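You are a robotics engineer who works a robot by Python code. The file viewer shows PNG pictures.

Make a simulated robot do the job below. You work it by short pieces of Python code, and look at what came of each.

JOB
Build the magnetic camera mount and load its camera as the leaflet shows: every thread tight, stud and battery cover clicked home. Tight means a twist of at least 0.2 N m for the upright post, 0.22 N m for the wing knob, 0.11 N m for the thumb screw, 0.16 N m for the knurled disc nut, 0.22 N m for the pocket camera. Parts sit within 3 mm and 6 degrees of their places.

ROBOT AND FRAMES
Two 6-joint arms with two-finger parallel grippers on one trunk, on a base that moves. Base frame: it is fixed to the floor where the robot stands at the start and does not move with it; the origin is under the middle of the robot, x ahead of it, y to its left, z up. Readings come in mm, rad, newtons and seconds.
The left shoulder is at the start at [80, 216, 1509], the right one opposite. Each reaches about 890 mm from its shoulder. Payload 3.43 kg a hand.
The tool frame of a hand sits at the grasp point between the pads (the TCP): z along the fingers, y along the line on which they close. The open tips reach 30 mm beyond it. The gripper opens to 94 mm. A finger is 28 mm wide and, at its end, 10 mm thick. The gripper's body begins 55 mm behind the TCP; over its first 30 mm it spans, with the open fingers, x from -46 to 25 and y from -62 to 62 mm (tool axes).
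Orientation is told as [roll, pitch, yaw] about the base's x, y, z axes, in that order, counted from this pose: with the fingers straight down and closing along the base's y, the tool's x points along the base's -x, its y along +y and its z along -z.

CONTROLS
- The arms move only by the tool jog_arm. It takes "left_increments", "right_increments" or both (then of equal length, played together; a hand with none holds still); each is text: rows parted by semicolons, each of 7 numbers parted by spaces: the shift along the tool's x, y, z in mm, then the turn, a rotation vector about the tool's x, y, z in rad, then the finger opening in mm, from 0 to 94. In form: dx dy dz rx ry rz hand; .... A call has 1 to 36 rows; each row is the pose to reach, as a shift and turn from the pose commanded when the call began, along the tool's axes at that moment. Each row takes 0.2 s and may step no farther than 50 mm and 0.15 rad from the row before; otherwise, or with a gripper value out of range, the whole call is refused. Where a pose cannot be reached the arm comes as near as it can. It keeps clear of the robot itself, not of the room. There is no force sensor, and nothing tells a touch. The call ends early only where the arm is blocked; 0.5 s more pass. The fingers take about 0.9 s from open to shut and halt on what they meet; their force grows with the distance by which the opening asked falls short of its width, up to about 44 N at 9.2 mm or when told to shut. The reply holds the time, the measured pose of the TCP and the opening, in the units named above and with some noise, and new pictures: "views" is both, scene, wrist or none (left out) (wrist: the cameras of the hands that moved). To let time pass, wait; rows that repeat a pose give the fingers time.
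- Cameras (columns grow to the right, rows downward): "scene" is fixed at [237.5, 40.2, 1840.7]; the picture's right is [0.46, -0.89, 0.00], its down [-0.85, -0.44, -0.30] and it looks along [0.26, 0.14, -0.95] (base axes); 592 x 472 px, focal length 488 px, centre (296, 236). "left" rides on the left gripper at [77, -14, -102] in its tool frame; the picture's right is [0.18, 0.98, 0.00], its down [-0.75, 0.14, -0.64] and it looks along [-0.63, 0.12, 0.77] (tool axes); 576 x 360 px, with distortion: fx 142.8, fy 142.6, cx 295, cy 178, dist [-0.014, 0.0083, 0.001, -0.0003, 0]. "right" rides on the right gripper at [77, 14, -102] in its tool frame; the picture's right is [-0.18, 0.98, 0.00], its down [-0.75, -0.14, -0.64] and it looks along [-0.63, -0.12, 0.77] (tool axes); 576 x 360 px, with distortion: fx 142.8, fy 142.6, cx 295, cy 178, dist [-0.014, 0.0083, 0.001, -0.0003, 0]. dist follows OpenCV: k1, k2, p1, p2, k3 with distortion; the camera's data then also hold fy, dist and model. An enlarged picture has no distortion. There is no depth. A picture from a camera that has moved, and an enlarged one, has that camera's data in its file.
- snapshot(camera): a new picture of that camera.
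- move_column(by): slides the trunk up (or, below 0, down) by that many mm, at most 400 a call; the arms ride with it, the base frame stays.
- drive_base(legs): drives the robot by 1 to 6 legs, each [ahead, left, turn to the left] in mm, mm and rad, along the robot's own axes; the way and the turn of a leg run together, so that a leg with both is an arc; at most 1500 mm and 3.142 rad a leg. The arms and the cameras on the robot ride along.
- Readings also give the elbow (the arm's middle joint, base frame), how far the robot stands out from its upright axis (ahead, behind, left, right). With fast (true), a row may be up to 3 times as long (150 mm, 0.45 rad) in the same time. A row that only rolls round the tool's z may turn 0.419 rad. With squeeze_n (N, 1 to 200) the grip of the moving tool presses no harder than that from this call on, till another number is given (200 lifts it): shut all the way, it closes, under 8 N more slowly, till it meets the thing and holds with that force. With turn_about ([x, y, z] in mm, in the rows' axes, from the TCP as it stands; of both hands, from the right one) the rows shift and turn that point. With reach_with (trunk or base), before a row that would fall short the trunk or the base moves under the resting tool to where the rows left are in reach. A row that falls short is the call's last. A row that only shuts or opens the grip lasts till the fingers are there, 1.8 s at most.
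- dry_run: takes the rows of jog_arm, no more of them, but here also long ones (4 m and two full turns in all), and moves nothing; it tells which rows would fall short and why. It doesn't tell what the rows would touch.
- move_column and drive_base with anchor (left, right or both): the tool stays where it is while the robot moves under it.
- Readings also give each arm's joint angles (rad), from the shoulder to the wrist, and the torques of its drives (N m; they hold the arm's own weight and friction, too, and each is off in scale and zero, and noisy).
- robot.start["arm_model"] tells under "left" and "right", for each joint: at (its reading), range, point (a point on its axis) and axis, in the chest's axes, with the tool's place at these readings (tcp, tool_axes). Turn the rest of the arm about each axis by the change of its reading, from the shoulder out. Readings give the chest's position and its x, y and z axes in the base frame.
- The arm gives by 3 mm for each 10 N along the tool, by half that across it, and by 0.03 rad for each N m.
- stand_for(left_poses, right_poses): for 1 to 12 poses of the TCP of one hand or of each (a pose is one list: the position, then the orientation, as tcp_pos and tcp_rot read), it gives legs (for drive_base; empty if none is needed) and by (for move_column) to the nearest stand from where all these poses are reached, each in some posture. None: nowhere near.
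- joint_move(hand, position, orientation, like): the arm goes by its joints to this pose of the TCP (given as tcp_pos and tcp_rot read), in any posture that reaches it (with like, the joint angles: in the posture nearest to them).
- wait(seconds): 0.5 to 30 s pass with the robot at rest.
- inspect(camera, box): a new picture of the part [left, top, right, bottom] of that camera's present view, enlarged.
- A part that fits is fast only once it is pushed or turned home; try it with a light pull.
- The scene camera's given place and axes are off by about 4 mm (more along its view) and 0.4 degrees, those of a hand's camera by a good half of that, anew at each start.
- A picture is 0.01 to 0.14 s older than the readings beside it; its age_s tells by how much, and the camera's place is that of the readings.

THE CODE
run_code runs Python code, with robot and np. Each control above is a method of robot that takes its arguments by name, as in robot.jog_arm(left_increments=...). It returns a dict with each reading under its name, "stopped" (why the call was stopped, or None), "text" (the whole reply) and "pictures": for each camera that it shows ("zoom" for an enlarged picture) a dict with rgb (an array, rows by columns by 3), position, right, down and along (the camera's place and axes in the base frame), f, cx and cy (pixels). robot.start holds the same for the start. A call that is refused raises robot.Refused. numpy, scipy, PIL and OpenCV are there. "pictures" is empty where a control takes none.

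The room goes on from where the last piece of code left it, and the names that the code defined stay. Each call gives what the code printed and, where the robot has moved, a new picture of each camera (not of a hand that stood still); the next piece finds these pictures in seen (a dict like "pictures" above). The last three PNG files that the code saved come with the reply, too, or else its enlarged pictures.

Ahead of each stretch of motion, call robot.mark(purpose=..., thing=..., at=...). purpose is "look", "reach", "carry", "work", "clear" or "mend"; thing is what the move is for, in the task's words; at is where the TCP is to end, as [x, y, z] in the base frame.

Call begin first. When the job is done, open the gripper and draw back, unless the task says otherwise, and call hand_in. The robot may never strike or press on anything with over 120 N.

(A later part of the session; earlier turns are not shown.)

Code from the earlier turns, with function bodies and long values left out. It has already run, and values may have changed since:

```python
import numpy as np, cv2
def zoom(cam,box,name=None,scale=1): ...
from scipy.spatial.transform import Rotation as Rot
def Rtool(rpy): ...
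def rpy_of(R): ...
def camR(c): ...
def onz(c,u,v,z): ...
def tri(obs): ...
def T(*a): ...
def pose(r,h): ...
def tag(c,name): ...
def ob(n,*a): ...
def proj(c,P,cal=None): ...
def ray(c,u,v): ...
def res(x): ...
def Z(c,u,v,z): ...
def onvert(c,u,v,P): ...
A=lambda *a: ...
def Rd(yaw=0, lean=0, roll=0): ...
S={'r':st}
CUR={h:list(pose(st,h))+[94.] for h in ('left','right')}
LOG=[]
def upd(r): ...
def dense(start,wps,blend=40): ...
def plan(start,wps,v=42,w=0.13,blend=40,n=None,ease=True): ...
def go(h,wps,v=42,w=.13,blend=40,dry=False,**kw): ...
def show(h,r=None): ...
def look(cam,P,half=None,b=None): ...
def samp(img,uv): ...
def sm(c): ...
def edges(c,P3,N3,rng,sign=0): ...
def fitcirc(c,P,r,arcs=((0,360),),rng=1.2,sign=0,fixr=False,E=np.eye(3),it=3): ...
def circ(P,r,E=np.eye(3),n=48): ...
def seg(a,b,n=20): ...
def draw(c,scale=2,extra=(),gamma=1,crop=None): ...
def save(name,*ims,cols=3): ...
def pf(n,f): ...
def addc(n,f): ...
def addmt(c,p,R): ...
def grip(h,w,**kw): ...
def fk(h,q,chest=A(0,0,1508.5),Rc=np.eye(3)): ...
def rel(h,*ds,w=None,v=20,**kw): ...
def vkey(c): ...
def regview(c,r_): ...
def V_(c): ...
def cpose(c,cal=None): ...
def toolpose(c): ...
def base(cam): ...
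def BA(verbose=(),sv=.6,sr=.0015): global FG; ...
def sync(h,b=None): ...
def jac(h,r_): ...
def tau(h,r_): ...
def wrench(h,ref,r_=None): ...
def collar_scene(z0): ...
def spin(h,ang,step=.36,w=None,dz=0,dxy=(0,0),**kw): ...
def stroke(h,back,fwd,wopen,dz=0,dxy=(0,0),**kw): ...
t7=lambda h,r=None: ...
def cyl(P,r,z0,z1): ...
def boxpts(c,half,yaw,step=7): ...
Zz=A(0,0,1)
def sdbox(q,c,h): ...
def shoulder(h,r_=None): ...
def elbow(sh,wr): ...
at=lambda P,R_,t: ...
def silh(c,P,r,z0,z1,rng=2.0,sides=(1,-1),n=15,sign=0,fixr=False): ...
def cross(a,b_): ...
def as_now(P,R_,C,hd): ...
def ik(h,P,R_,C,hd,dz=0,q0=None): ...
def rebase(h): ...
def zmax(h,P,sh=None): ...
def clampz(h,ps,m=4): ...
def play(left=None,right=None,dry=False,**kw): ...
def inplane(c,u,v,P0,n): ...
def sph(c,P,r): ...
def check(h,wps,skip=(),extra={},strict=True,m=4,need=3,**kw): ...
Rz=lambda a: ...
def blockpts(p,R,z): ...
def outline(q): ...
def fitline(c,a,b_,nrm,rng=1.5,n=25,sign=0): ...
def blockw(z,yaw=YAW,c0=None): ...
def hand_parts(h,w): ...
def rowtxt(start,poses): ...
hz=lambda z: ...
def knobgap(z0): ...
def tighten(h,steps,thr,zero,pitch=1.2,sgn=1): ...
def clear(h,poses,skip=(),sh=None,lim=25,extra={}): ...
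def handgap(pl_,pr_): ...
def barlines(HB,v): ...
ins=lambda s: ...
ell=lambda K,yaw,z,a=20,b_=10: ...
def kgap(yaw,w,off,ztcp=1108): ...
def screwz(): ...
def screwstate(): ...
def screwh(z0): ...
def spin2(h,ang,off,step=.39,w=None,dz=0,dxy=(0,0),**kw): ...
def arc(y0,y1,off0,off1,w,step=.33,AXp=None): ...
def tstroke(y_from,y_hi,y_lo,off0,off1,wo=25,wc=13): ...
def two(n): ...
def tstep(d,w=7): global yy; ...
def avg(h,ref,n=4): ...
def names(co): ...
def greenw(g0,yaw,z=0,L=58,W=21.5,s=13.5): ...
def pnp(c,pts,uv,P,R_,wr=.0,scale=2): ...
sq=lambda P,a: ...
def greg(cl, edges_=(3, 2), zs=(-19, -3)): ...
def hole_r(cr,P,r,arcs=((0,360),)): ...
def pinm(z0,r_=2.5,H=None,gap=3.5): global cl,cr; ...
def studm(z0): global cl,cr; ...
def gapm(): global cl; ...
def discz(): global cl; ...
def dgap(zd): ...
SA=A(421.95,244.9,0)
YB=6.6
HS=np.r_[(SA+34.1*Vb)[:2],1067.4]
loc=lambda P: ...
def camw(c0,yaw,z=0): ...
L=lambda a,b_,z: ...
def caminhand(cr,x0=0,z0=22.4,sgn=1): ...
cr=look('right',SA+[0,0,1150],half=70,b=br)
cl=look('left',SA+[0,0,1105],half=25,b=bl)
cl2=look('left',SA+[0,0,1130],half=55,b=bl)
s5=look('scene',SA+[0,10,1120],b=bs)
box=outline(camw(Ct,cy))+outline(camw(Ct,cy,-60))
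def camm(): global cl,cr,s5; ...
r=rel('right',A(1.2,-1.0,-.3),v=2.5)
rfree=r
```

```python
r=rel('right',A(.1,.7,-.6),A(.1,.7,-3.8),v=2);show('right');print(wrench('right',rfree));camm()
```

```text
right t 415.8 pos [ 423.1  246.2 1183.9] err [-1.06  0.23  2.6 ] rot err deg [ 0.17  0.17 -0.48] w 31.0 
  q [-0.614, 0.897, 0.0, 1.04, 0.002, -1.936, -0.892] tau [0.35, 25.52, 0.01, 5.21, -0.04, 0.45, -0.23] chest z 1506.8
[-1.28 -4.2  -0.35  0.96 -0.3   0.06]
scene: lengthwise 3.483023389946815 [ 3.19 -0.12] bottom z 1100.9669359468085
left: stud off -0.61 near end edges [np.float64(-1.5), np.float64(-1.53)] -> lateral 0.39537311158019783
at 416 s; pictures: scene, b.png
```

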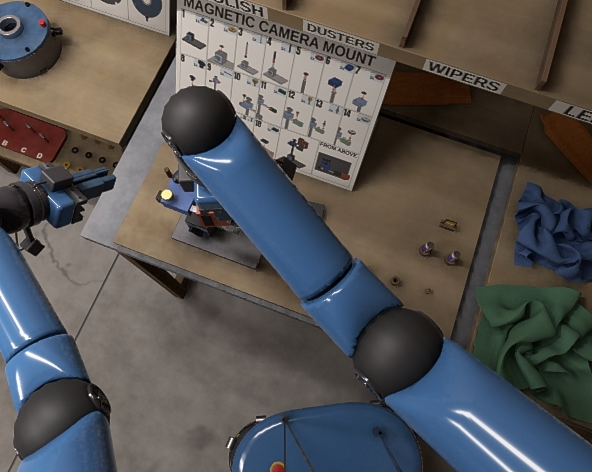

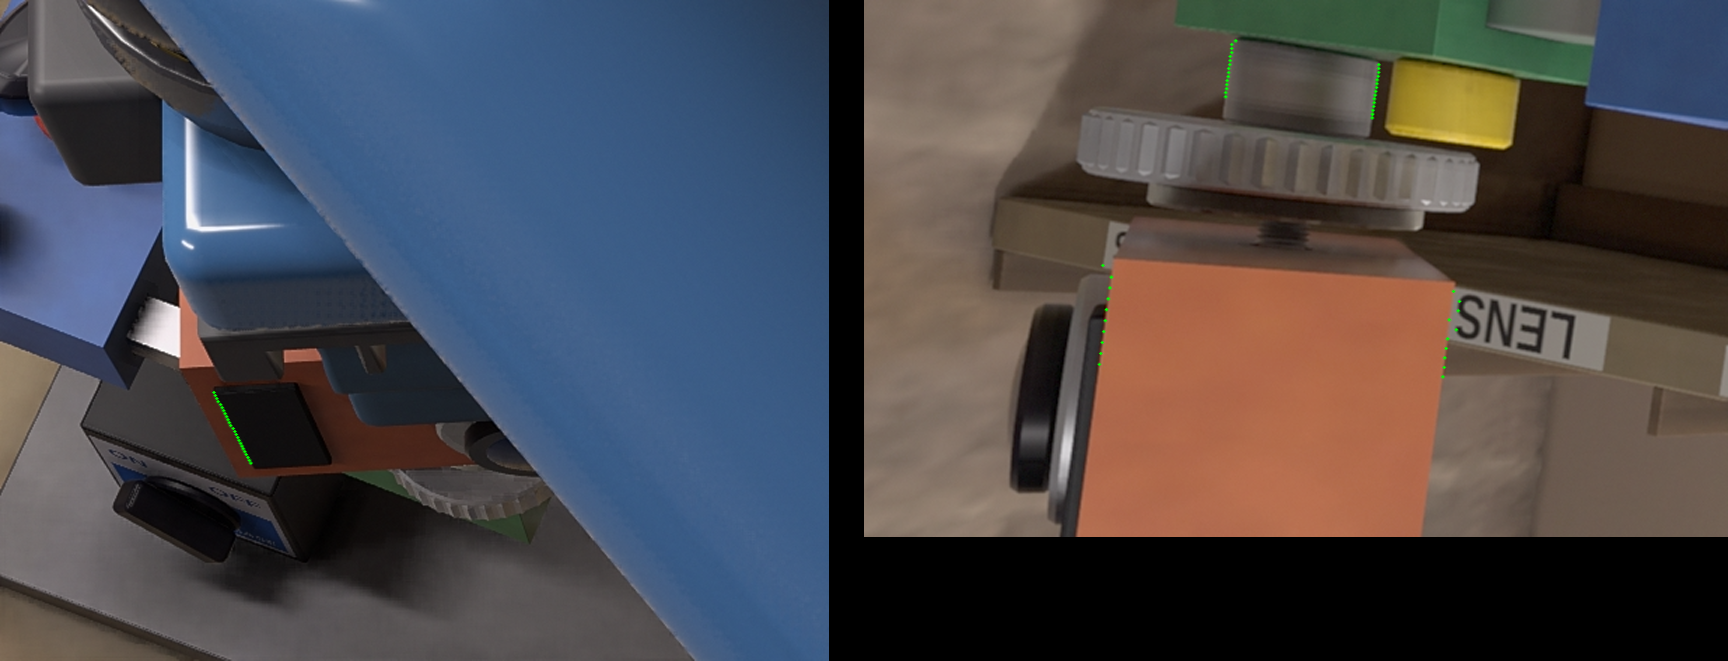

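```python
r=rel('right',A(-.3,0,-3),v=2);show('right');print(wrench('right',rfree))
def camgap():
    global cl
    cl=look('left',SA+[0,0,1100],half=25);return draw(cl,1.5,gamma=.7)
i0=camgap();save('c.png',i0)
```

```text
right t 416.5 pos [ 423.   245.9 1183.6] err [-0.86 -0.07  5.3 ] rot err deg [ 0.32  0.13 -0.48] w 31.0 
  q [-0.614, 0.895, 0.0, 1.042, 0.002, -1.932, -0.892] tau [0.21, 21.21, 0.48, 3.67, 0.08, 0.77, -0.13] chest z 1506.6
[-2.27 -5.77 -7.28  1.65 -0.46 -0.04]
at 417 s; pictures: scene, c.png
```

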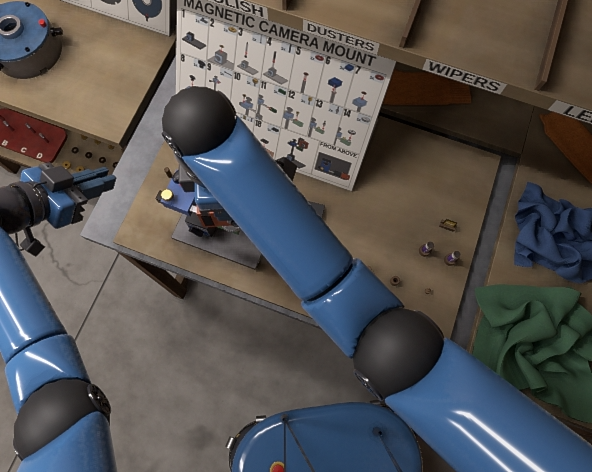

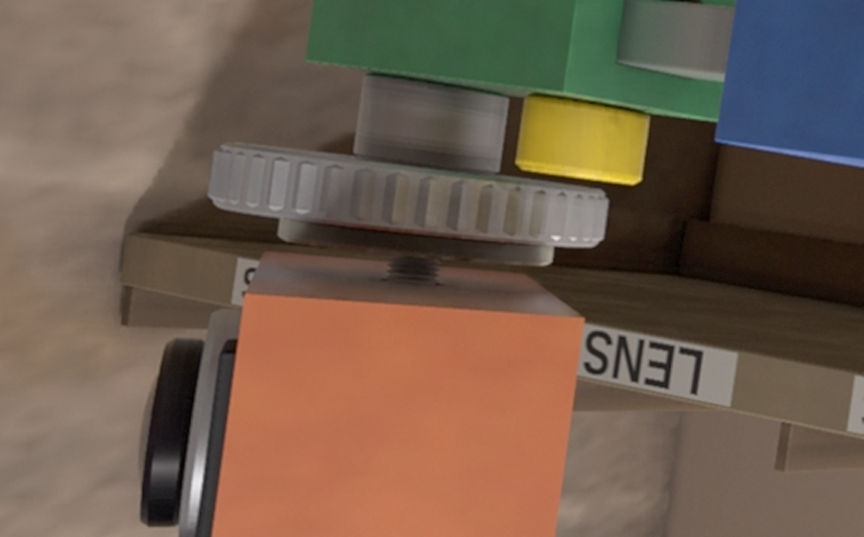

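```python
robot.mark(purpose='work',thing='pocket camera',at=[422,245,1177])
TOT=205
r=spin('right',205,step=.33,dz=-.6,dxy=(-.4,0));show('right');print(wrench('right',rfree))
i1=camgap();br=base('right');cr=look('right',SA+[0,0,1150],half=70,b=br);e=caminhand(cr,0)
save('d.png',i1,draw(cr,1.5),cols=2)
```

```text
right t 419.3 pos [ 420.   246.  1181.4] err [-3.46  0.03  2.5 ] rot err deg [-0.12  0.04 -0.14] w 31.0 
  q [-0.616, 0.897, 0.0, 1.035, 0.002, -1.936, 2.683] tau [-0.07, 23.31, 0.0, 4.64, -0.31, 1.42, -0.05] chest z 1506.5
[-1.78 -2.82 -5.48  1.51 -0.93 -0.12]
[array([ 0.58, -0.08]), array([ 0.36, -0.01]), array([0.69, 0.08]), array([-0.08, -0.03])]
at 419 s; pictures: scene, right, d.png
```

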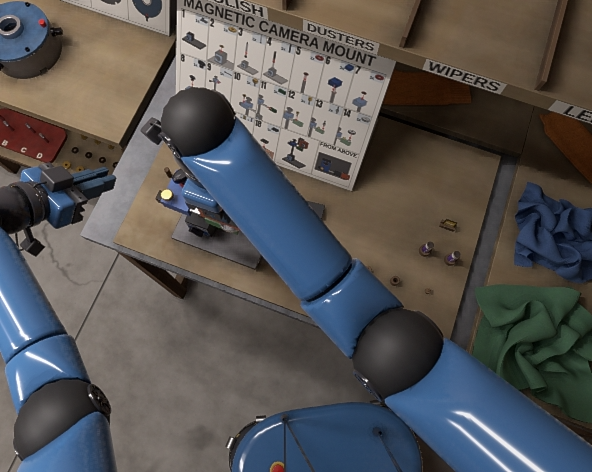

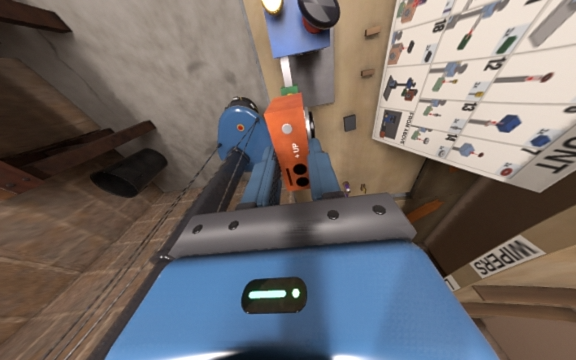

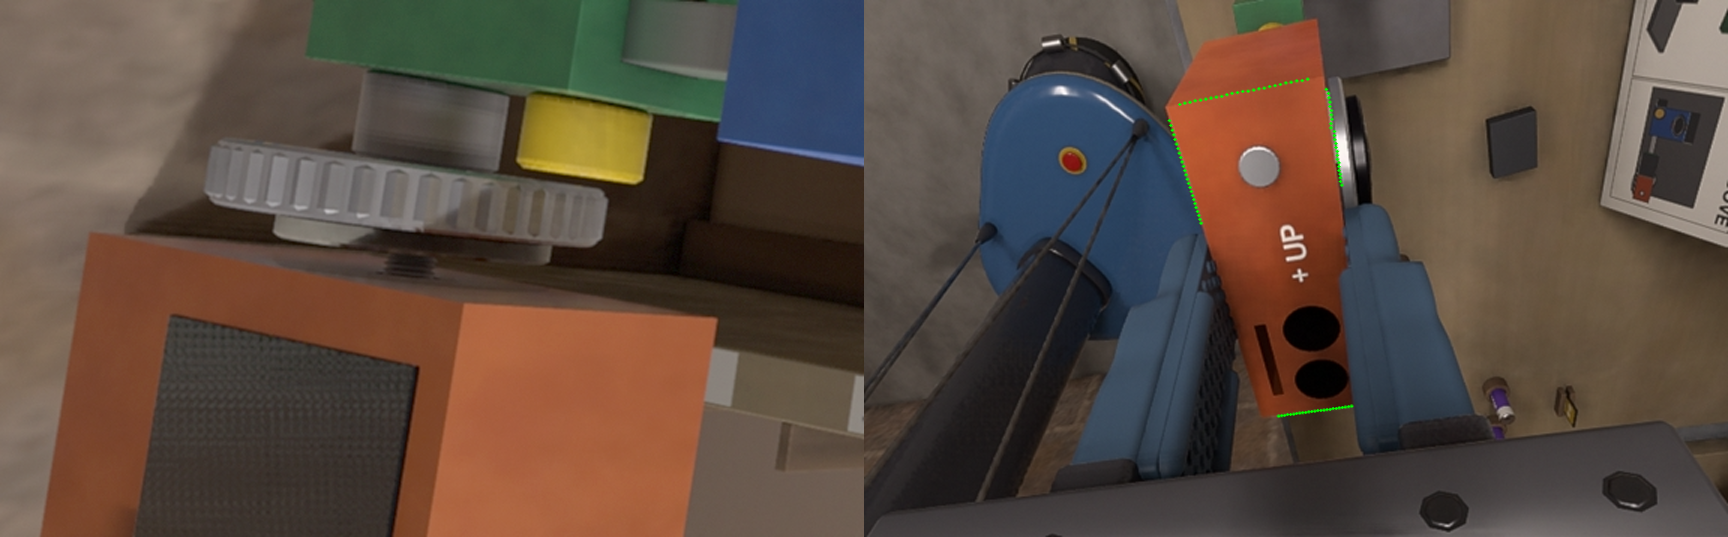

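```python
r=rel('right',A(-.5,0,4.6),v=3);show('right');print(wrench('right',rfree))
i2=camgap();save('a.png',i1,i2,cols=2)
```

```text
right t 420.0 pos [ 419.9  246.2 1183.9] err [-3.06  0.23  0.4 ] rot err deg [-0.41  0.07 -0.14] w 31.0 
  q [-0.618, 0.897, 0.0, 1.038, -0.002, -1.943, 2.683] tau [-0.73, 30.69, 0.16, 5.93, -0.04, 0.92, -0.12] chest z 1506.2
[ 0.67  6.86  4.56 -0.84 -0.02 -0.05]
at 420 s; pictures: scene, a.png
```

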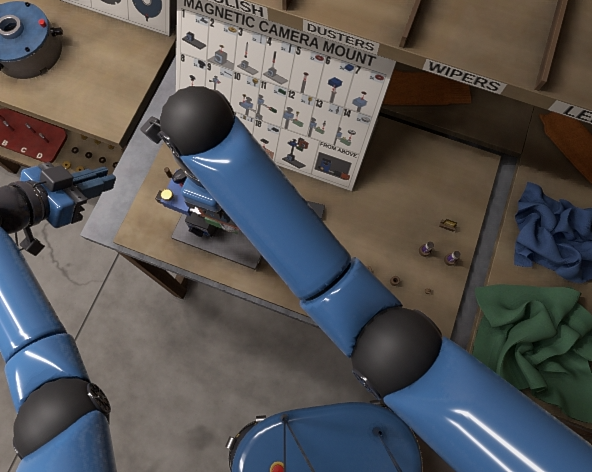

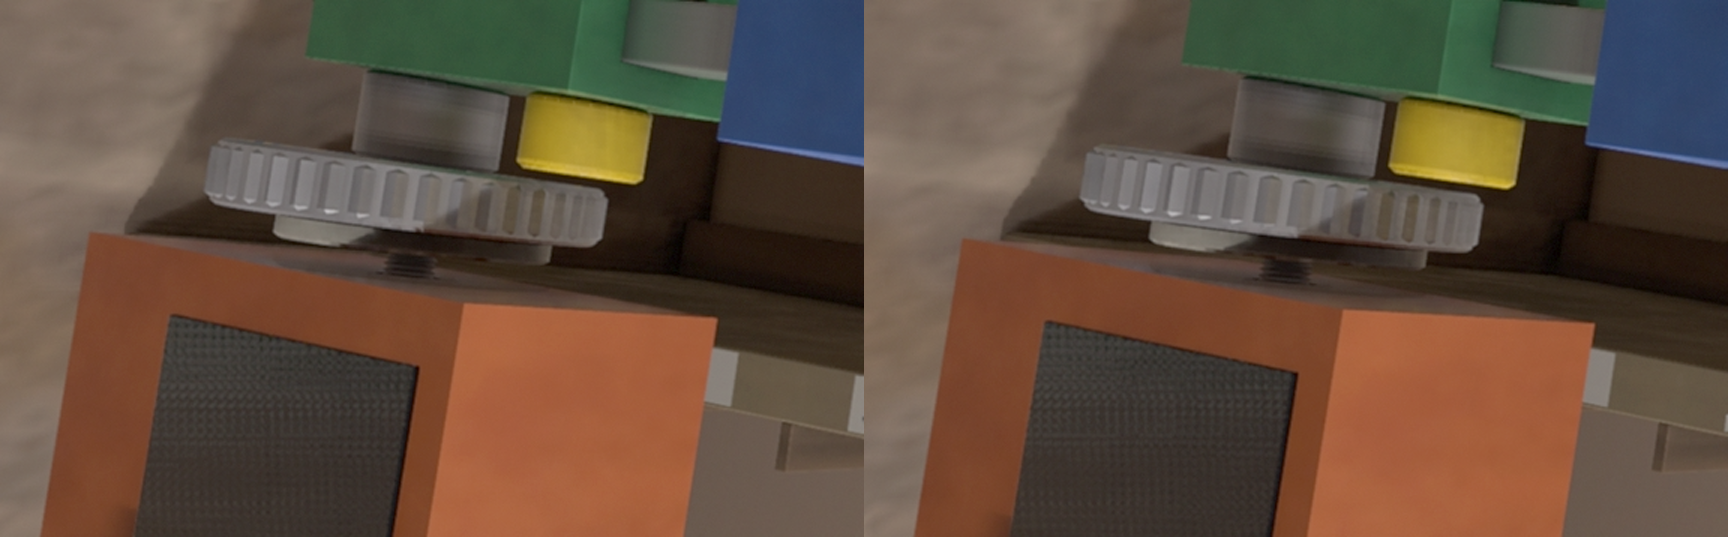

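```python
def backstep(C0,zg,lift=15.5,w=54,zstart=None):
    # from hand yaw YB-90 back to YB+90 over the camera's top; C0 = commanded axis, zg = commanded grip height
    p,R,_=CUR['right'];y0=YB-90
    prof=[(0,0),(2,7),(9,13),(27,lift),(50,lift),(74,lift),(98,lift),(122,lift),(146,lift),(164,lift-1),(174,9),(179,3),(180,0)]
    ps=[(p,R,w)]
    for i,(a,dz) in enumerate(prof[1:]):
        f=min(1,a/90);z=max(zg+dz,p[2] if a<30 else 0)
        ps.append((np.r_[p[:2]*(1-f)+C0[:2]*f,z],Rd(y0+a,0),w))
    return play(right=ps,fast=True)
print(CUR['right'][0],np.degrees(Rot.from_matrix(CUR['right'][1]@Rd(YB-90,0).T).as_rotvec()))
C0=A(422.7,246.0,0);zg=1180.3
r=backstep(C0,zg);show('right');rf=r
br=base('right');cr=look('right',SA+[0,0,1150],half=70,b=br);tp,tR=toolpose(cr);e=caminhand(cr,0,22.4)
cl=look('left',SA+[0,0,1150],half=30)
save('b.png',draw(cr,1.5),draw(cl,1.5),cols=2)
```

```text
[ 422.96  245.97 1183.5 ] [0. 0. 0.]
right t 423.6 pos [ 421.2  246.8 1181.3] err [-1.5  0.8  1. ] rot err deg [-0.2   0.21 -0.29] w 53.9 
  q [-0.618, 0.895, 0.0, 1.035, 0.002, -1.934, -0.456] tau [0.01, 25.35, -0.02, 4.86, -0.08, 0.23, -0.1] chest z 1506.3
[array([0.88, 0.02]), array([-0.84,  0.11]), array([-0.31,  0.18]), array([-0.9, -0. ])]
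at 424 s; pictures: scene, right, b.png
```

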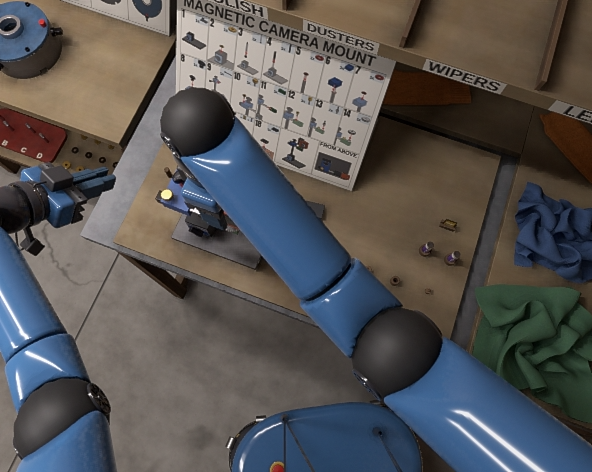

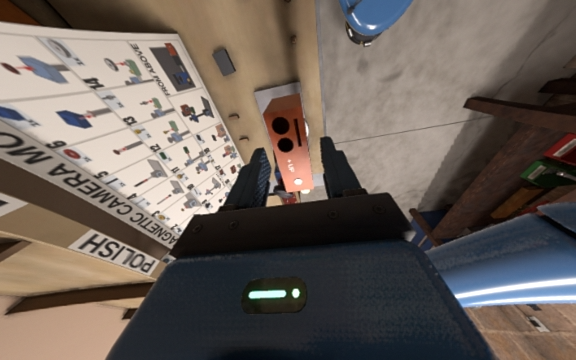

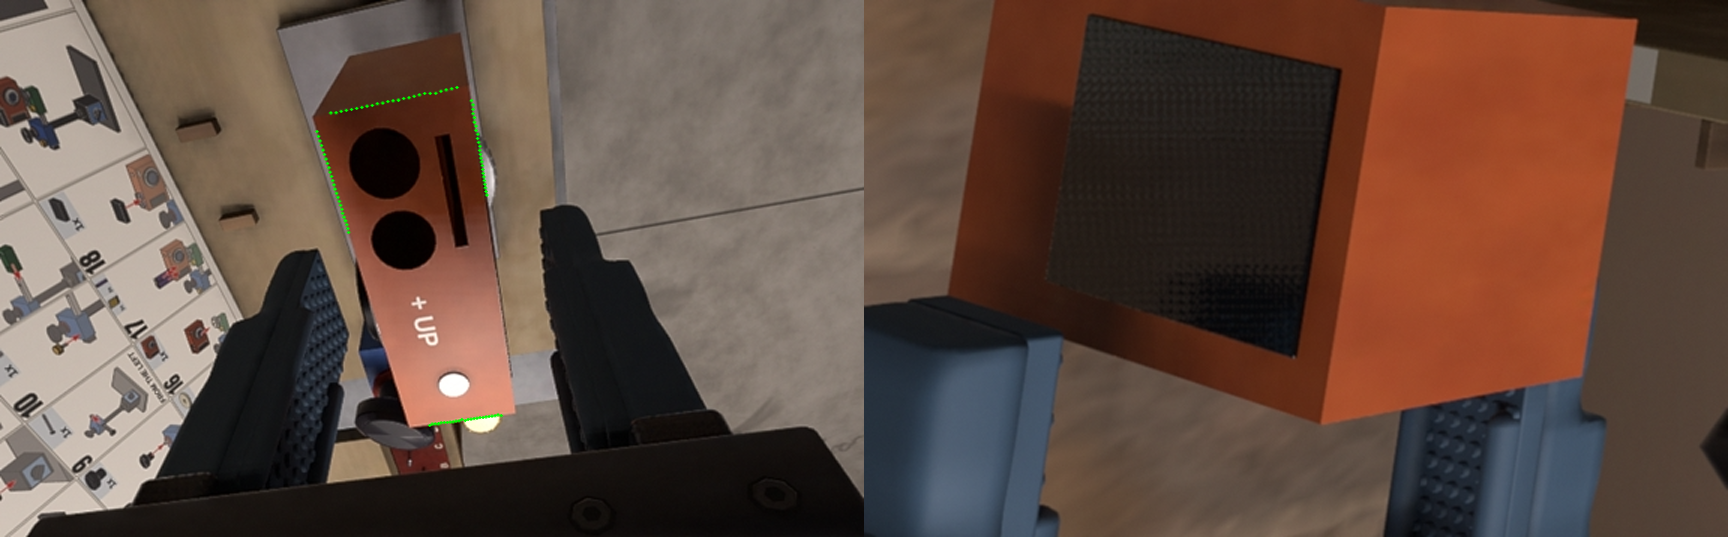

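```python
C0=A(423.0,245.0,0);zg=1182.0
p,R,w=CUR['right']
r=play(right=[(np.r_[C0[:2],zg],R,42),(np.r_[C0[:2],zg],R,38)])
r=grip('right',0);show('right');print(wrench('right',rf))
def inhand():
    br=base('right');cr=look('right',SA+[0,0,1150],half=70,b=br);e=caminhand(cr,0,22.4);dz=(e[0][0]-e[1][0])/.74
    print('top z in tool %.1f x %.2f y %.2f'%(22.4-dz,e[0][0]+.25*dz,(e[2][0]+e[3][0])/2+.12*dz));return cr
cr=inhand()
r=spin('right',180,step=.36,dz=.64);TOT+=180;show('right');print(TOT,wrench('right',rf));cr=inhand()
save('c.png',camgap(),draw(cr,1.5),cols=2)
```

```text
right t 425.1 pos [ 422.   245.7 1183. ] err [-1.   0.7  1. ] rot err deg [-0.25  0.15 -0.34] w 31.3 
  q [-0.616, 0.897, 0.0, 1.038, 0.002, -1.939, -0.456] tau [0.41, 25.27, 0.06, 4.9, -0.05, 0.28, -0.12] chest z 1506.3
[ 0.56 -0.41 -0.14  0.14  0.12  0.02]
[array([ 0.68, -0.01]), array([0.24, 0.04]), array([0.11, 0.14]), array([ 0.15, -0.  ])]
top z in tool 21.8 x 0.83 y 0.20
right t 427.7 pos [ 421.3  245.3 1183.1] err [-1.7   0.3   1.74] rot err deg [ 0.16  0.08 -0.25] w 31.3 
  q [-0.616, 0.887, 0.0, 1.056, 0.003, -1.941, 2.688] tau [0.01, 26.15, 0.36, 5.28, 0.11, 0.61, -0.24] chest z 1506.3
385 [0.67 1.23 0.44 0.16 0.15 0.14]
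[array([ 0.7, -0. ]), array([0.2 , 0.01]), array([0.27, 0.16]), array([-0.04, -0.  ])]
top z in tool 21.7 x 0.87 y 0.20
at 428 s; pictures: scene, right, c.png
```

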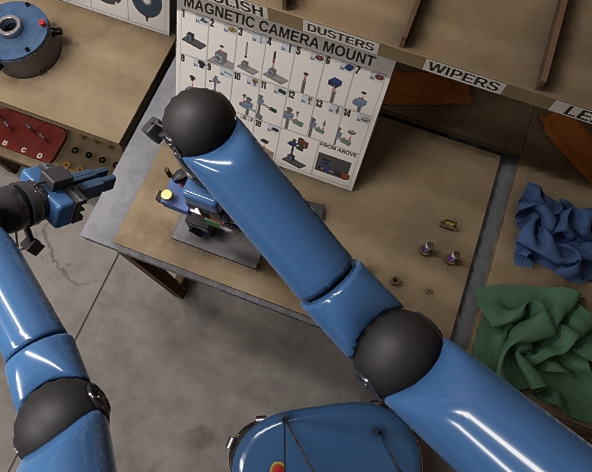

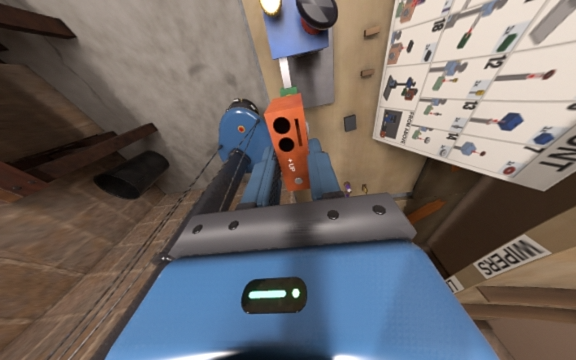

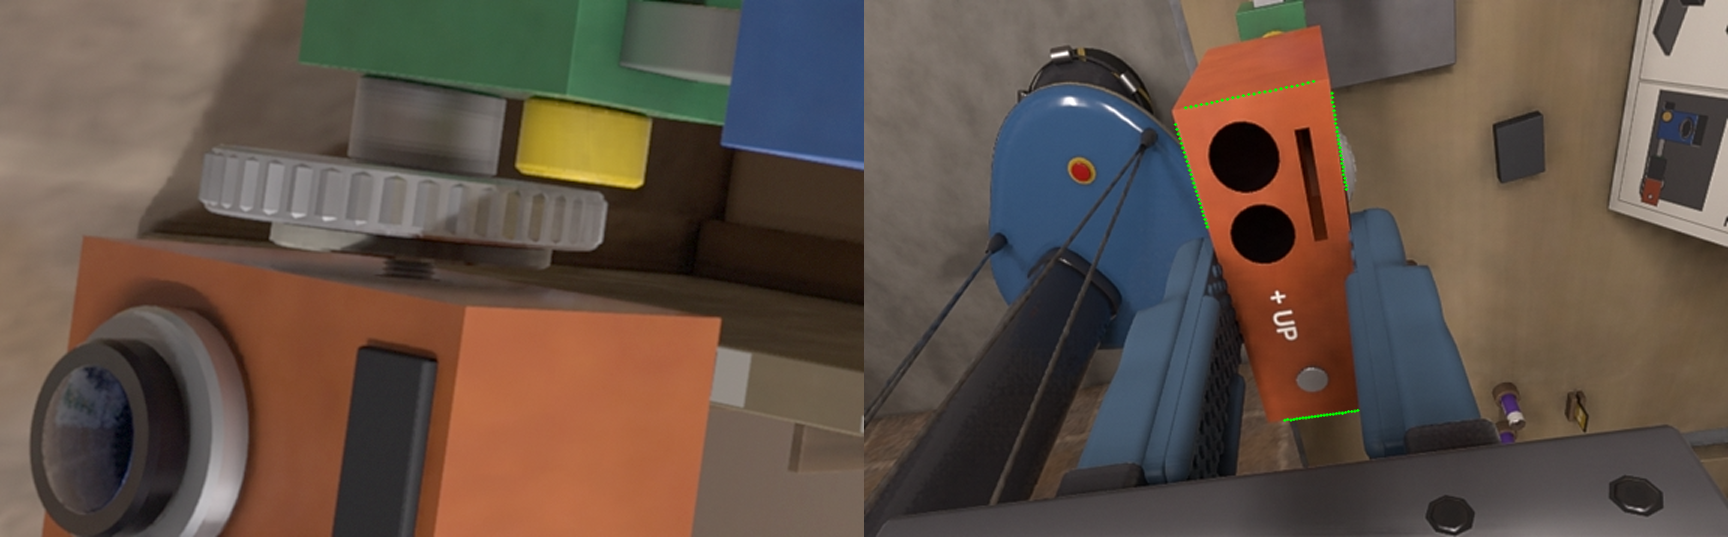

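```python
def cycle(ang=180):
    global zg,TOT,rf
    zg-=.635
    rf=backstep(C0,zg,lift=14.5,w=52)
    r=grip('right',0);w_=r['right_width'];cr=inhand()
    if not 30<w_<32.2: print('width',w_);return False
    r=spin('right',ang,step=.37,dz=ang/360*1.27);TOT+=ang;wv=wrench('right',rf);print(TOT,'t7',t7('right'),wv,pose(r,'right')[0]-CUR['right'][0],r['right_width'])
    return t7('right')<.1 and np.abs(wv[:3]).max()<12
C0=A(423.0,244.6,0)
for k in range(3):
    if not cycle(): break
save('d.png',camgap())
```

```text
[array([ 0.69, -0.07]), array([0.68, 0.04]), array([ 0.62, -0.02]), array([ 0.39, -0.03])]
top z in tool 22.4 x 0.69 y 0.51
565 t7 -0.04 [ 0.38  2.21 -1.7  -0.49 -0.5  -0.1 ] [-1.4   0.3   2.17] 30.8
[array([ 0.66, -0.05]), array([1.04, 0.  ]), array([0.17, 0.17]), array([ 0.44, -0.02])]
top z in tool 22.9 x 0.53 y 0.24
745 t7 -0.12 [-0.43 -0.   -1.38 -0.21 -0.21  0.05] [-1.7  0.7  2.7] 31.2
[array([ 0.48, -0.03]), array([0.72, 0.01]), array([ 0.55, -0.1 ]), array([0.28, 0.01])]
top z in tool 22.7 x 0.40 y 0.38
925 t7 -0.21 [ 0.89 -0.79  2.24  0.29  0.38  0.14] [-1.6   1.2   2.24] 31.0
at 449 s; pictures: scene, d.png
```

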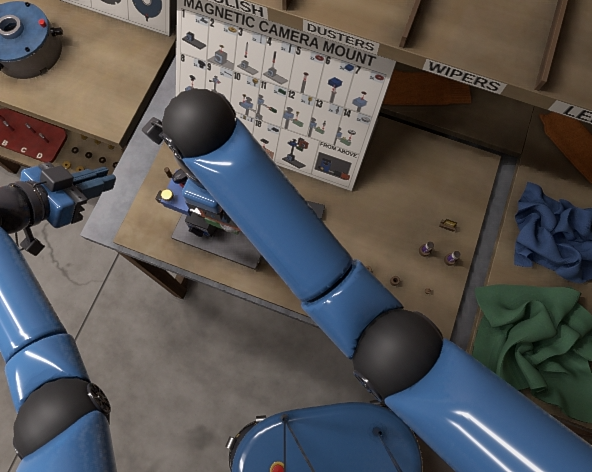

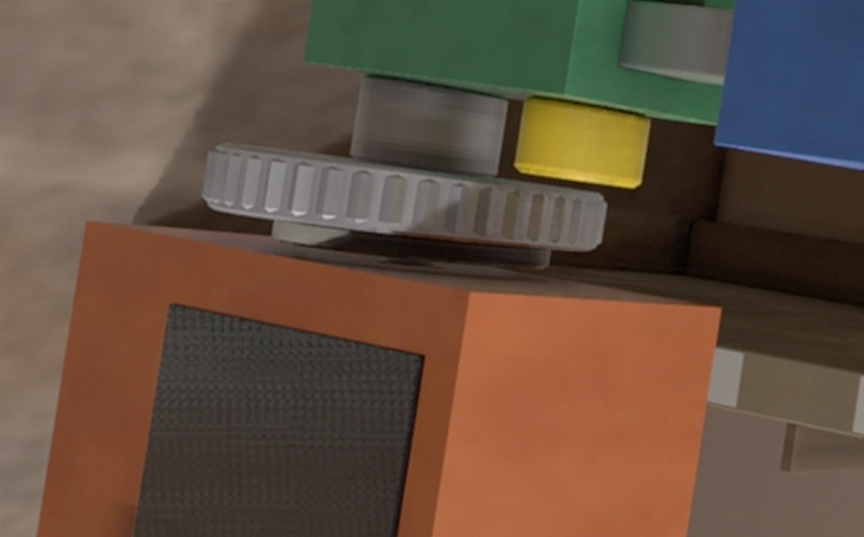

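```python
for k in range(2):
    if not cycle(): break
save('a.png',camgap())
```

```text
[array([ 0.93, -0.05]), array([0.73, 0.02]), array([0.14, 0.13]), array([ 0.34, -0.01])]
top z in tool 22.1 x 1.00 y 0.27
1105 t7 -0.13 [ 0.86  3.79 -0.52 -0.37  0.16 -0.09] [-2.2  -0.4   2.88] 30.9
[array([ 1.06, -0.09]), array([1.33, 0.02]), array([ 0.57, -0.14]), array([ 0.49, -0.06])]
top z in tool 22.8 x 0.97 y 0.49
1285 t7 -0.19 [ 2.9   0.06 -0.69 -0.11  0.27  0.06] [-0.8   0.6   2.71] 31.0
at 463 s; pictures: scene, a.png
```

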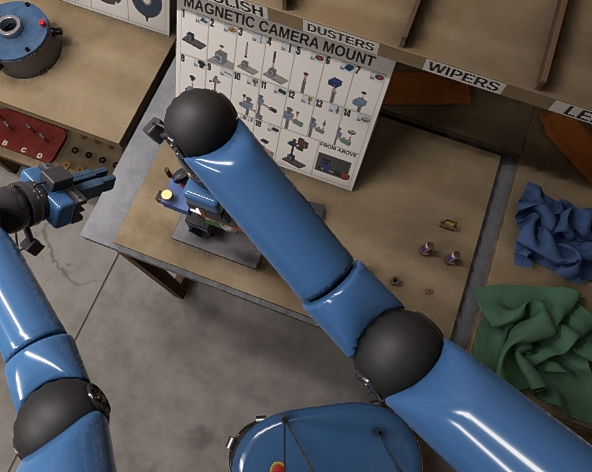

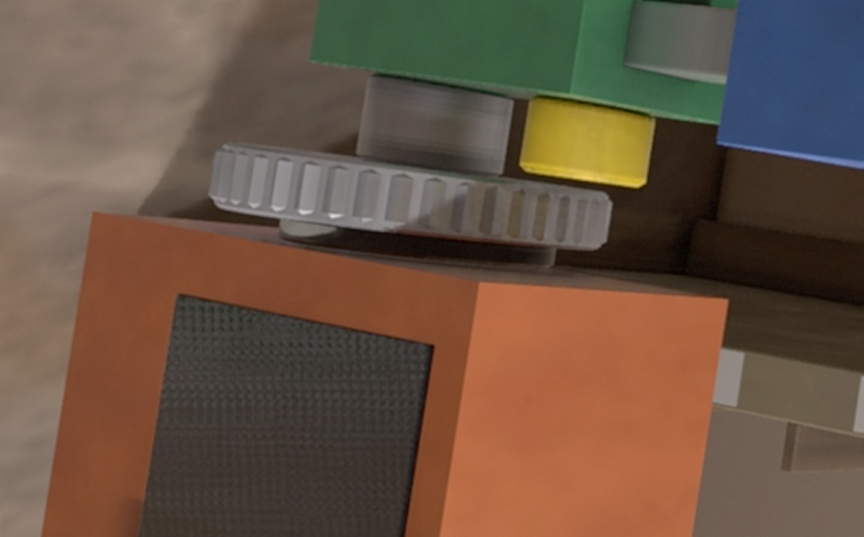

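```python
zg-=.3
ok=cycle(135)
def yawlag():
    p,R=pose(S['r'],'right');return np.degrees(Rot.from_matrix(R@CUR['right'][1].T).as_rotvec())[2]
print('lag',yawlag())
for a in (15,12,9,9):
    if t7('right')+.15>.55: break
    r=spin('right',a,dz=a/360*1.27);TOT+=a;print(TOT,'tau %.2f'%(t7('right')+.15),'lag %.2f'%yawlag(),'w',r['right_width'],wrench('right',rf),pose(r,'right')[0]-CUR['right'][0])
cr=inhand();save('b.png',camgap(),draw(cr,1.5),cols=2)
```

```text
[array([ 0.57, -0.06]), array([0.93, 0.01]), array([0.15, 0.09]), array([ 0.51, -0.02])]
top z in tool 22.9 x 0.45 y 0.27
1420 t7 -0.19 [-1.43 -5.57 -1.5   0.64 -0.37  0.13] [-1.    0.4   1.59] 31.1
lag -0.447137957284244
1435 tau 0.10 lag 0.00 w 31.1 [-2.92 -7.01 -3.94  1.24 -0.35 -0.01] [-0.9   0.6   1.64]
1447 tau 0.17 lag -0.09 w 31.1 [-4.12 -8.85 -2.63  1.61 -0.62 -0.09] [-0.7   0.6   1.68]
1456 tau 0.16 lag -0.03 w 31.1 [ 0.92 -3.63 -0.48  0.26  0.07 -0.07] [-1.2   0.    1.51]
1465 tau 0.18 lag 0.15 w 31.1 [-0.22 -3.77 -1.25  0.37 -0.35 -0.09] [-1.4   0.2   1.55]
[array([ 0.6 , -0.08]), array([1.09, 0.04]), array([0.31, 0.07]), array([ 0.31, -0.03])]
top z in tool 23.1 x 0.43 y 0.23
at 473 s; pictures: scene, b.png
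```

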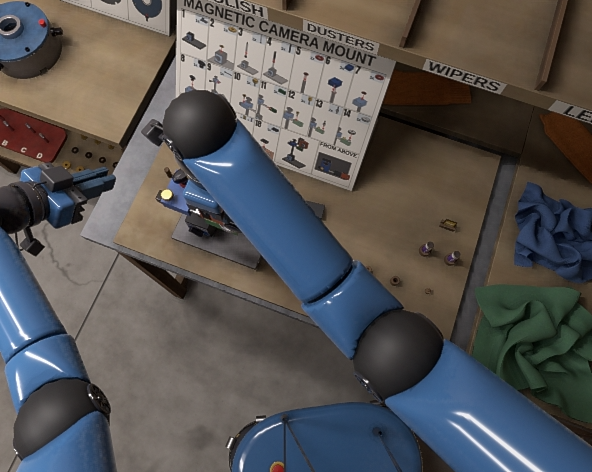

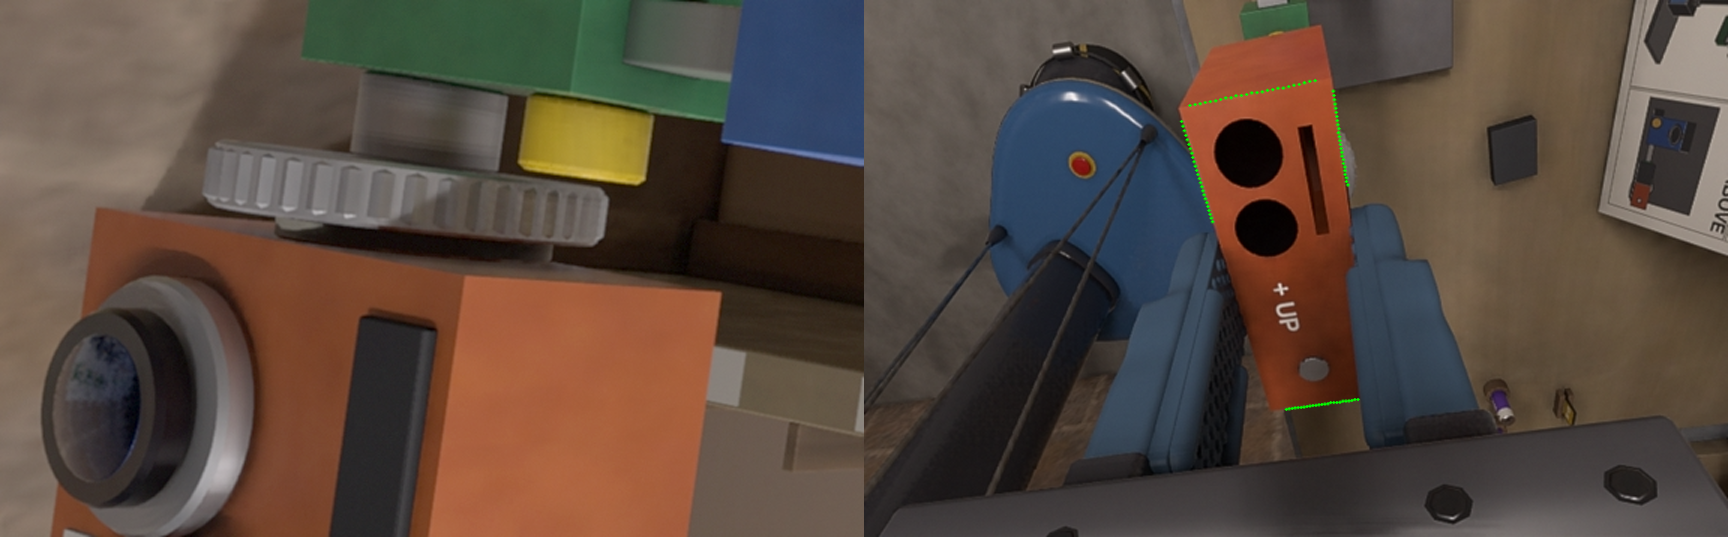

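```python
m=avg('right',rf,5);print('at rest',m+.15)
zs=[l['right_joint torques'][6] for l in LOG if l.get('right_width',0)>45 and l['time']>330];print('open-hand zero',np.mean(zs),np.std(zs),len(zs))
for a in (4,):
    r=spin('right',a,dz=a/360*1.27);TOT+=a;print(TOT,'tau %.2f'%(t7('right')+.15),'lag %.2f'%yawlag(),'w',r['right_width'],wrench('right',rf),pose(r,'right')[0]-CUR['right'][0])
m=avg('right',rf,5);print('at rest',m+.15)
```

```text
[0.03, -0.1, -0.12, -0.07, -0.07, -0.11] mean -0.073 [-0.45 -2.51 -1.53  0.28 -0.38  0.01]
at rest 0.07666666666666666
open-hand zero -0.13590909090909092 0.047449407593685884 22
1469 tau 0.14 lag -0.03 w 31.1 [ 1.33 -3.11 -1.09  0.41  0.18 -0.05] [-1.   -0.1   1.46]
[-0.01, -0.11, -0.11, -0.13, -0.12, -0.09] mean -0.095 [-0.35 -3.87 -0.9   0.51 -0.28  0.03]
at rest 0.05500000000000001
at 478 s; pictures: scene, right
```

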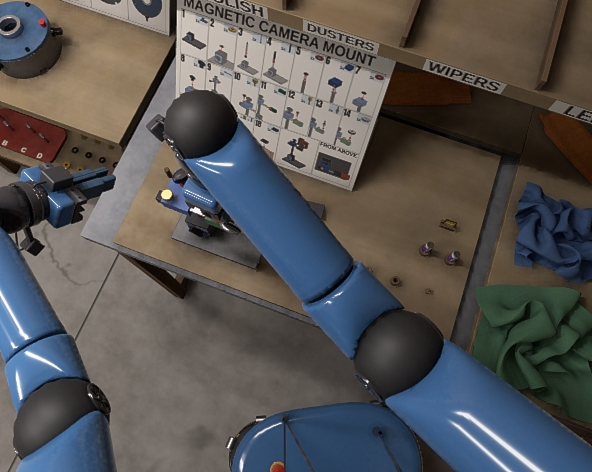

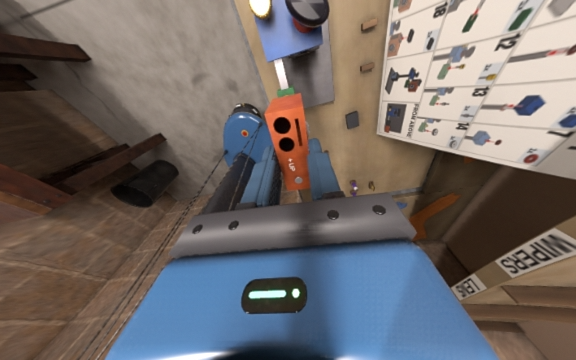

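```python
bl=base('left');cl=look('left',SA+[0,0,1095],half=20,b=bl);o,_=cpose(cl);print(o)
cyaw=YB-90-4
st=silh(cl,SA,8,1070,1079,rng=2.5);n=np.r_[st['n'],0];C=SA+st['off']*n
q=camw(C+[0,0,1094.4],cyaw)
e=fitline(cl,q[2]+Rz(cyaw)@A(5,0,0),q[2]+Rz(cyaw)@A(80,0,0),Zz,rng=2);e2=fitline(cl,q[2]+Rz(cyaw)@A(0,3,0),q[2]+Rz(cyaw)@A(0,29,0),Zz,rng=2)
d=(C-o)*[1,1,0];d/=np.linalg.norm(d)
db=fitline(cl,C+1081.4*Zz-19*n,C+1081.4*Zz-12*n,Zz,rng=2,n=10)
print('camera bottom',e,e2,'disc bottom',db)
save('c.png',draw(cl,3,[circ(C+[0,0,1094.4],15,n=90)]+outline(q),gamma=.55))
```

```text
[ 250.69  508.23 1077.97]
camera bottom [0.44 0.06] [-0.35  0.13] disc bottom [ 0.94 -0.07]
at 478 s; pictures: c.png
```

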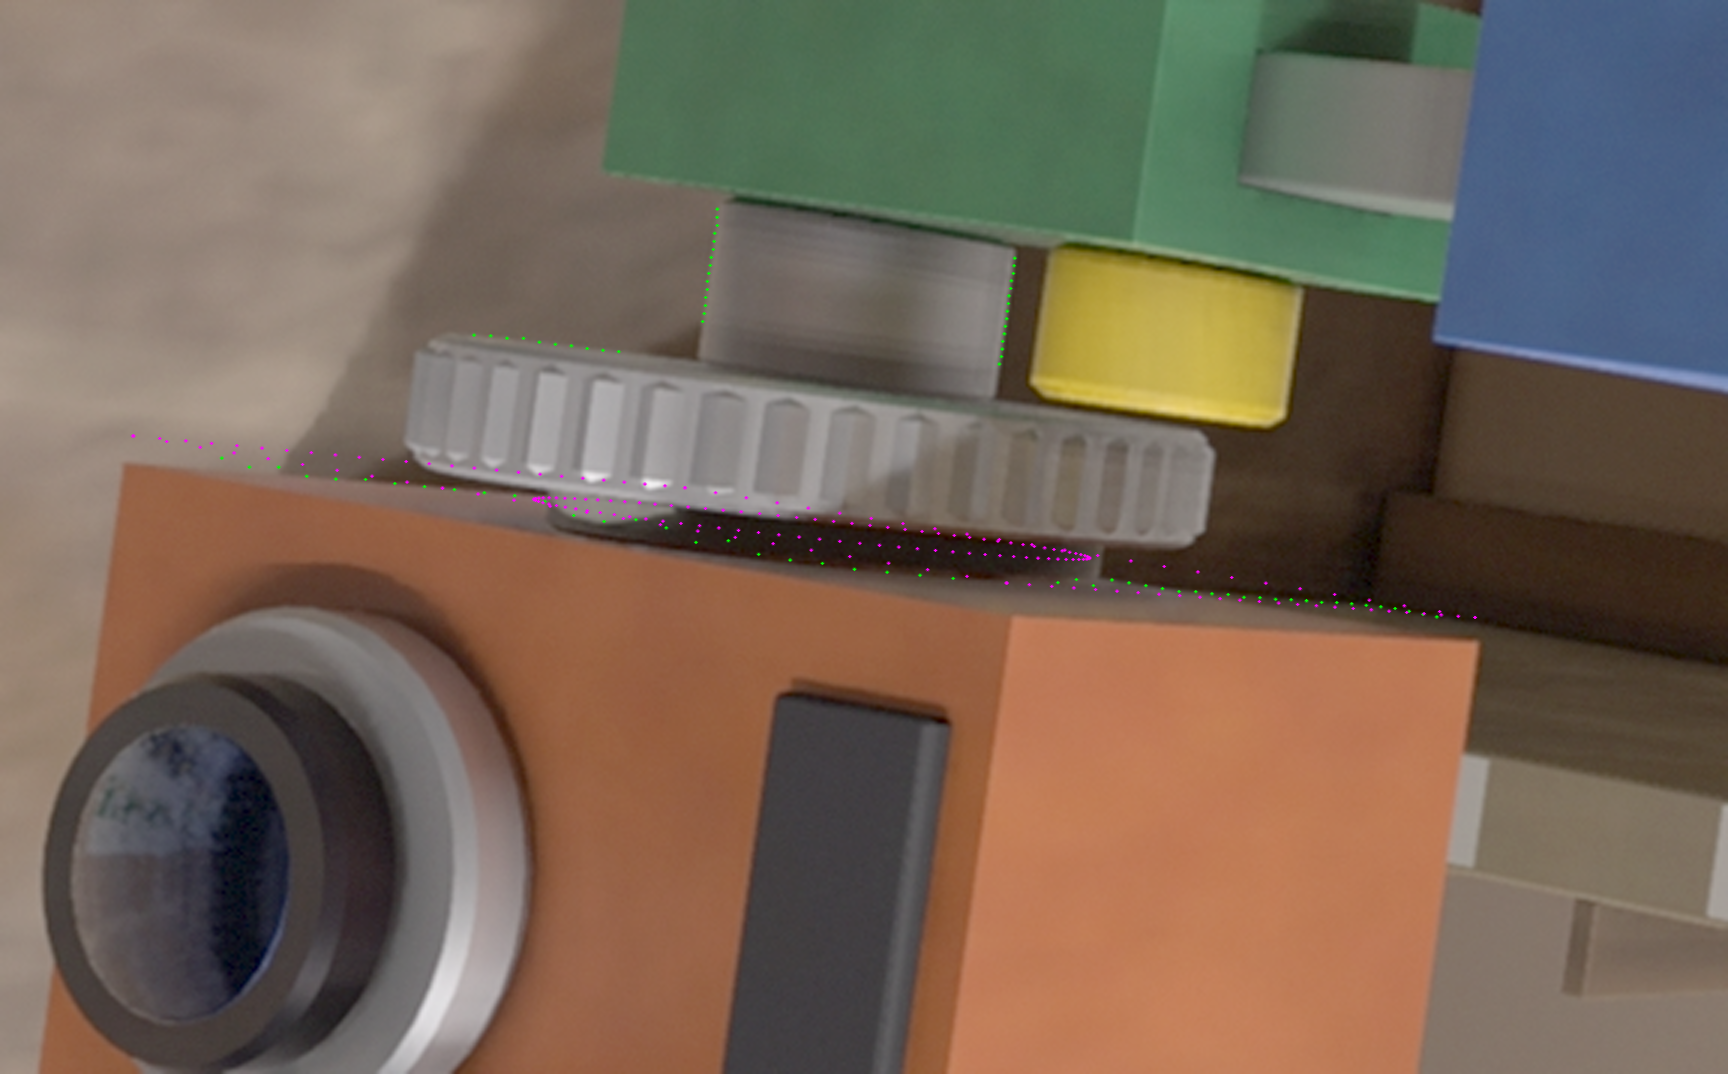

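```python
def backstep(C0,zg,lift=15.5,w=54):
    p,R,_=CUR['right']
    prof=[(2,7),(9,13),(27,lift),(50,lift),(74,lift),(98,lift),(122,lift),(146,lift),(164,lift-1),(174,9),(179,3),(180,0)]
    ps=[(p,R,w)]
    for a,dz in prof:
        f=min(1,a/90);z=max(zg+dz,p[2] if a<30 else 0)
        ps.append((np.r_[p[:2]*(1-f)+C0[:2]*f,z],Rz(a)@R,w))
    return play(right=ps,fast=True)
zg-=.3
ok=cycle(60);print('lag %.2f'%yawlag())
for a in (58,58):
    if t7('right')+.14>.25: break
    r=spin('right',a,dz=a/360*1.27);TOT+=a;print(TOT,'tau %.2f'%(t7('right')+.14),'lag %.2f'%yawlag(),'w',r['right_width'],wrench('right',rf),pose(r,'right')[0]-CUR['right'][0])
save('d.png',draw(look('left',SA+[0,0,1095],half=20),2.5,gamma=.55))
```

```text
[array([ 0.35, -0.09]), array([-0.55, -0.01]), array([0.64, 0.03]), array([ 0.15, -0.06])]
top z in tool 21.2 x 0.65 y 0.54
1529 t7 0.17 [ 3.78 -2.09  0.7   0.26 -0.1  -0.25] [-4.2   0.8   1.66] 30.8
lag 0.69
at 485 s; pictures: scene, right, d.png
```

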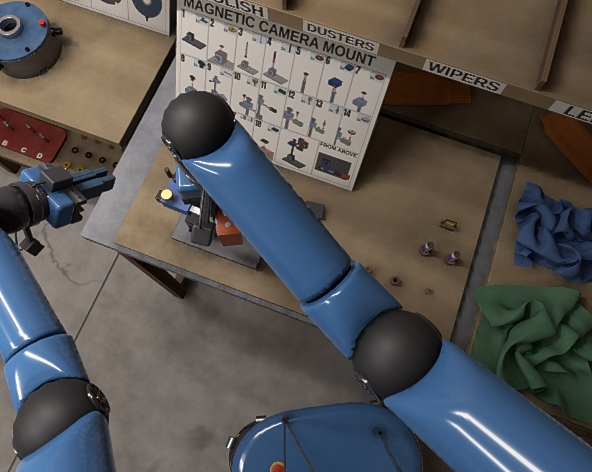

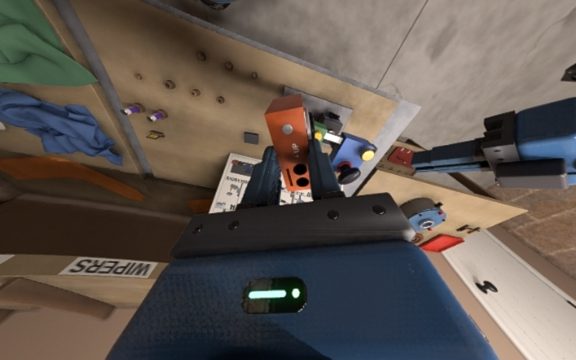

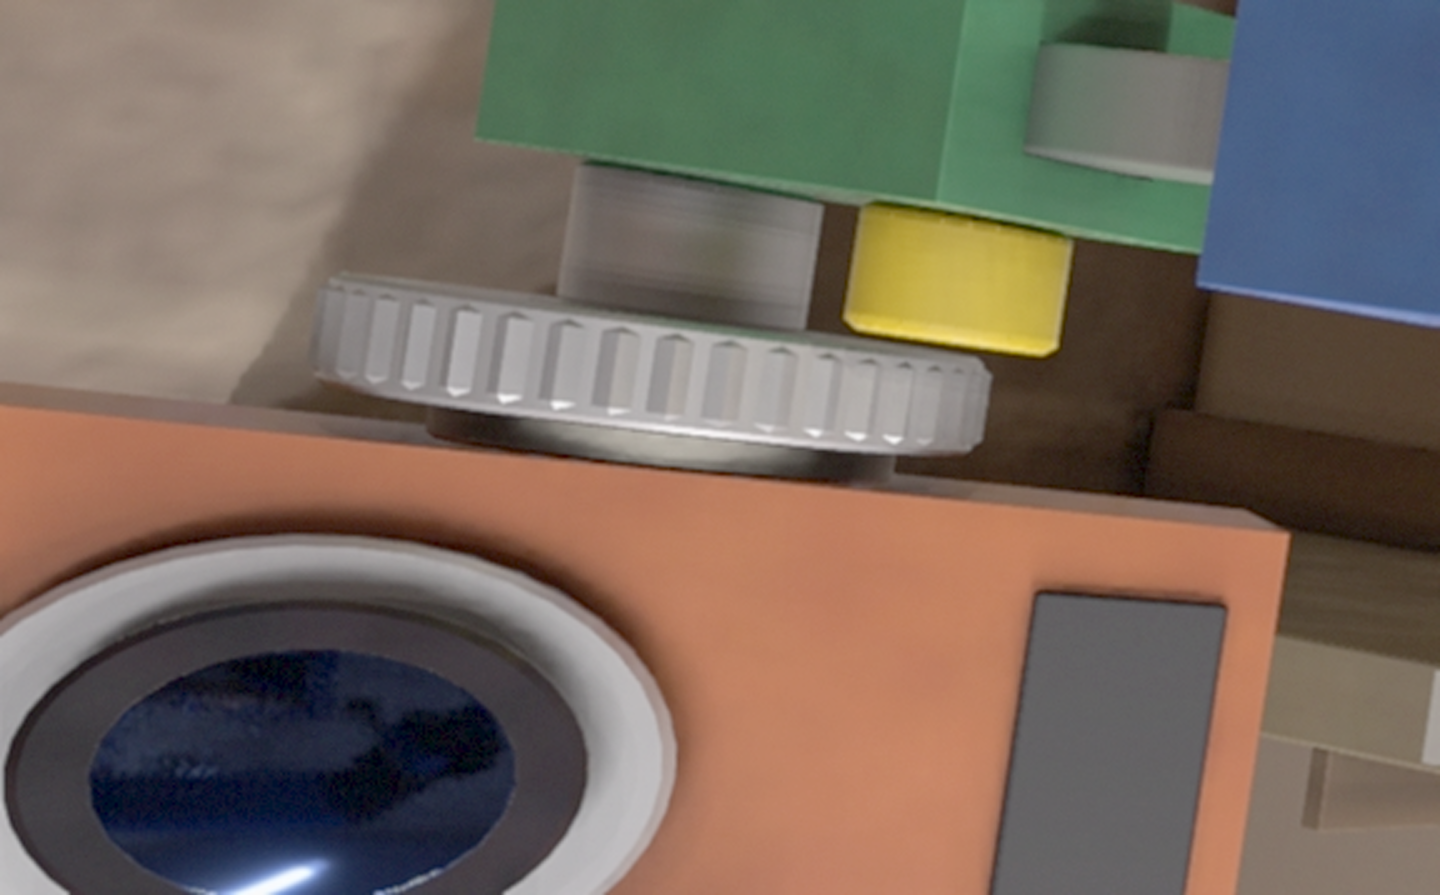

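```python
bs=base('scene');s1=look('scene',A(420,330,1075),b=bs)
cl=look('left',SA+[0,10,1070],half=25);dl,nl=greg(cl)
br=base('right');cr=look('right',A(420,330,1070),half=60,b=br)
save('a.png',draw(s1,1.4,outline(blockw(1071.3,YB))),draw(cr,1.5,outline(blockw(1072,YB))+outline(greenw(HS,YB,W=22,s=14))),cols=2)
```

```text
left view reg: side [np.float64(-0.45), np.float64(-2.72)] z [ 0.12 -0.28]
at 485 s; pictures: a.png
```

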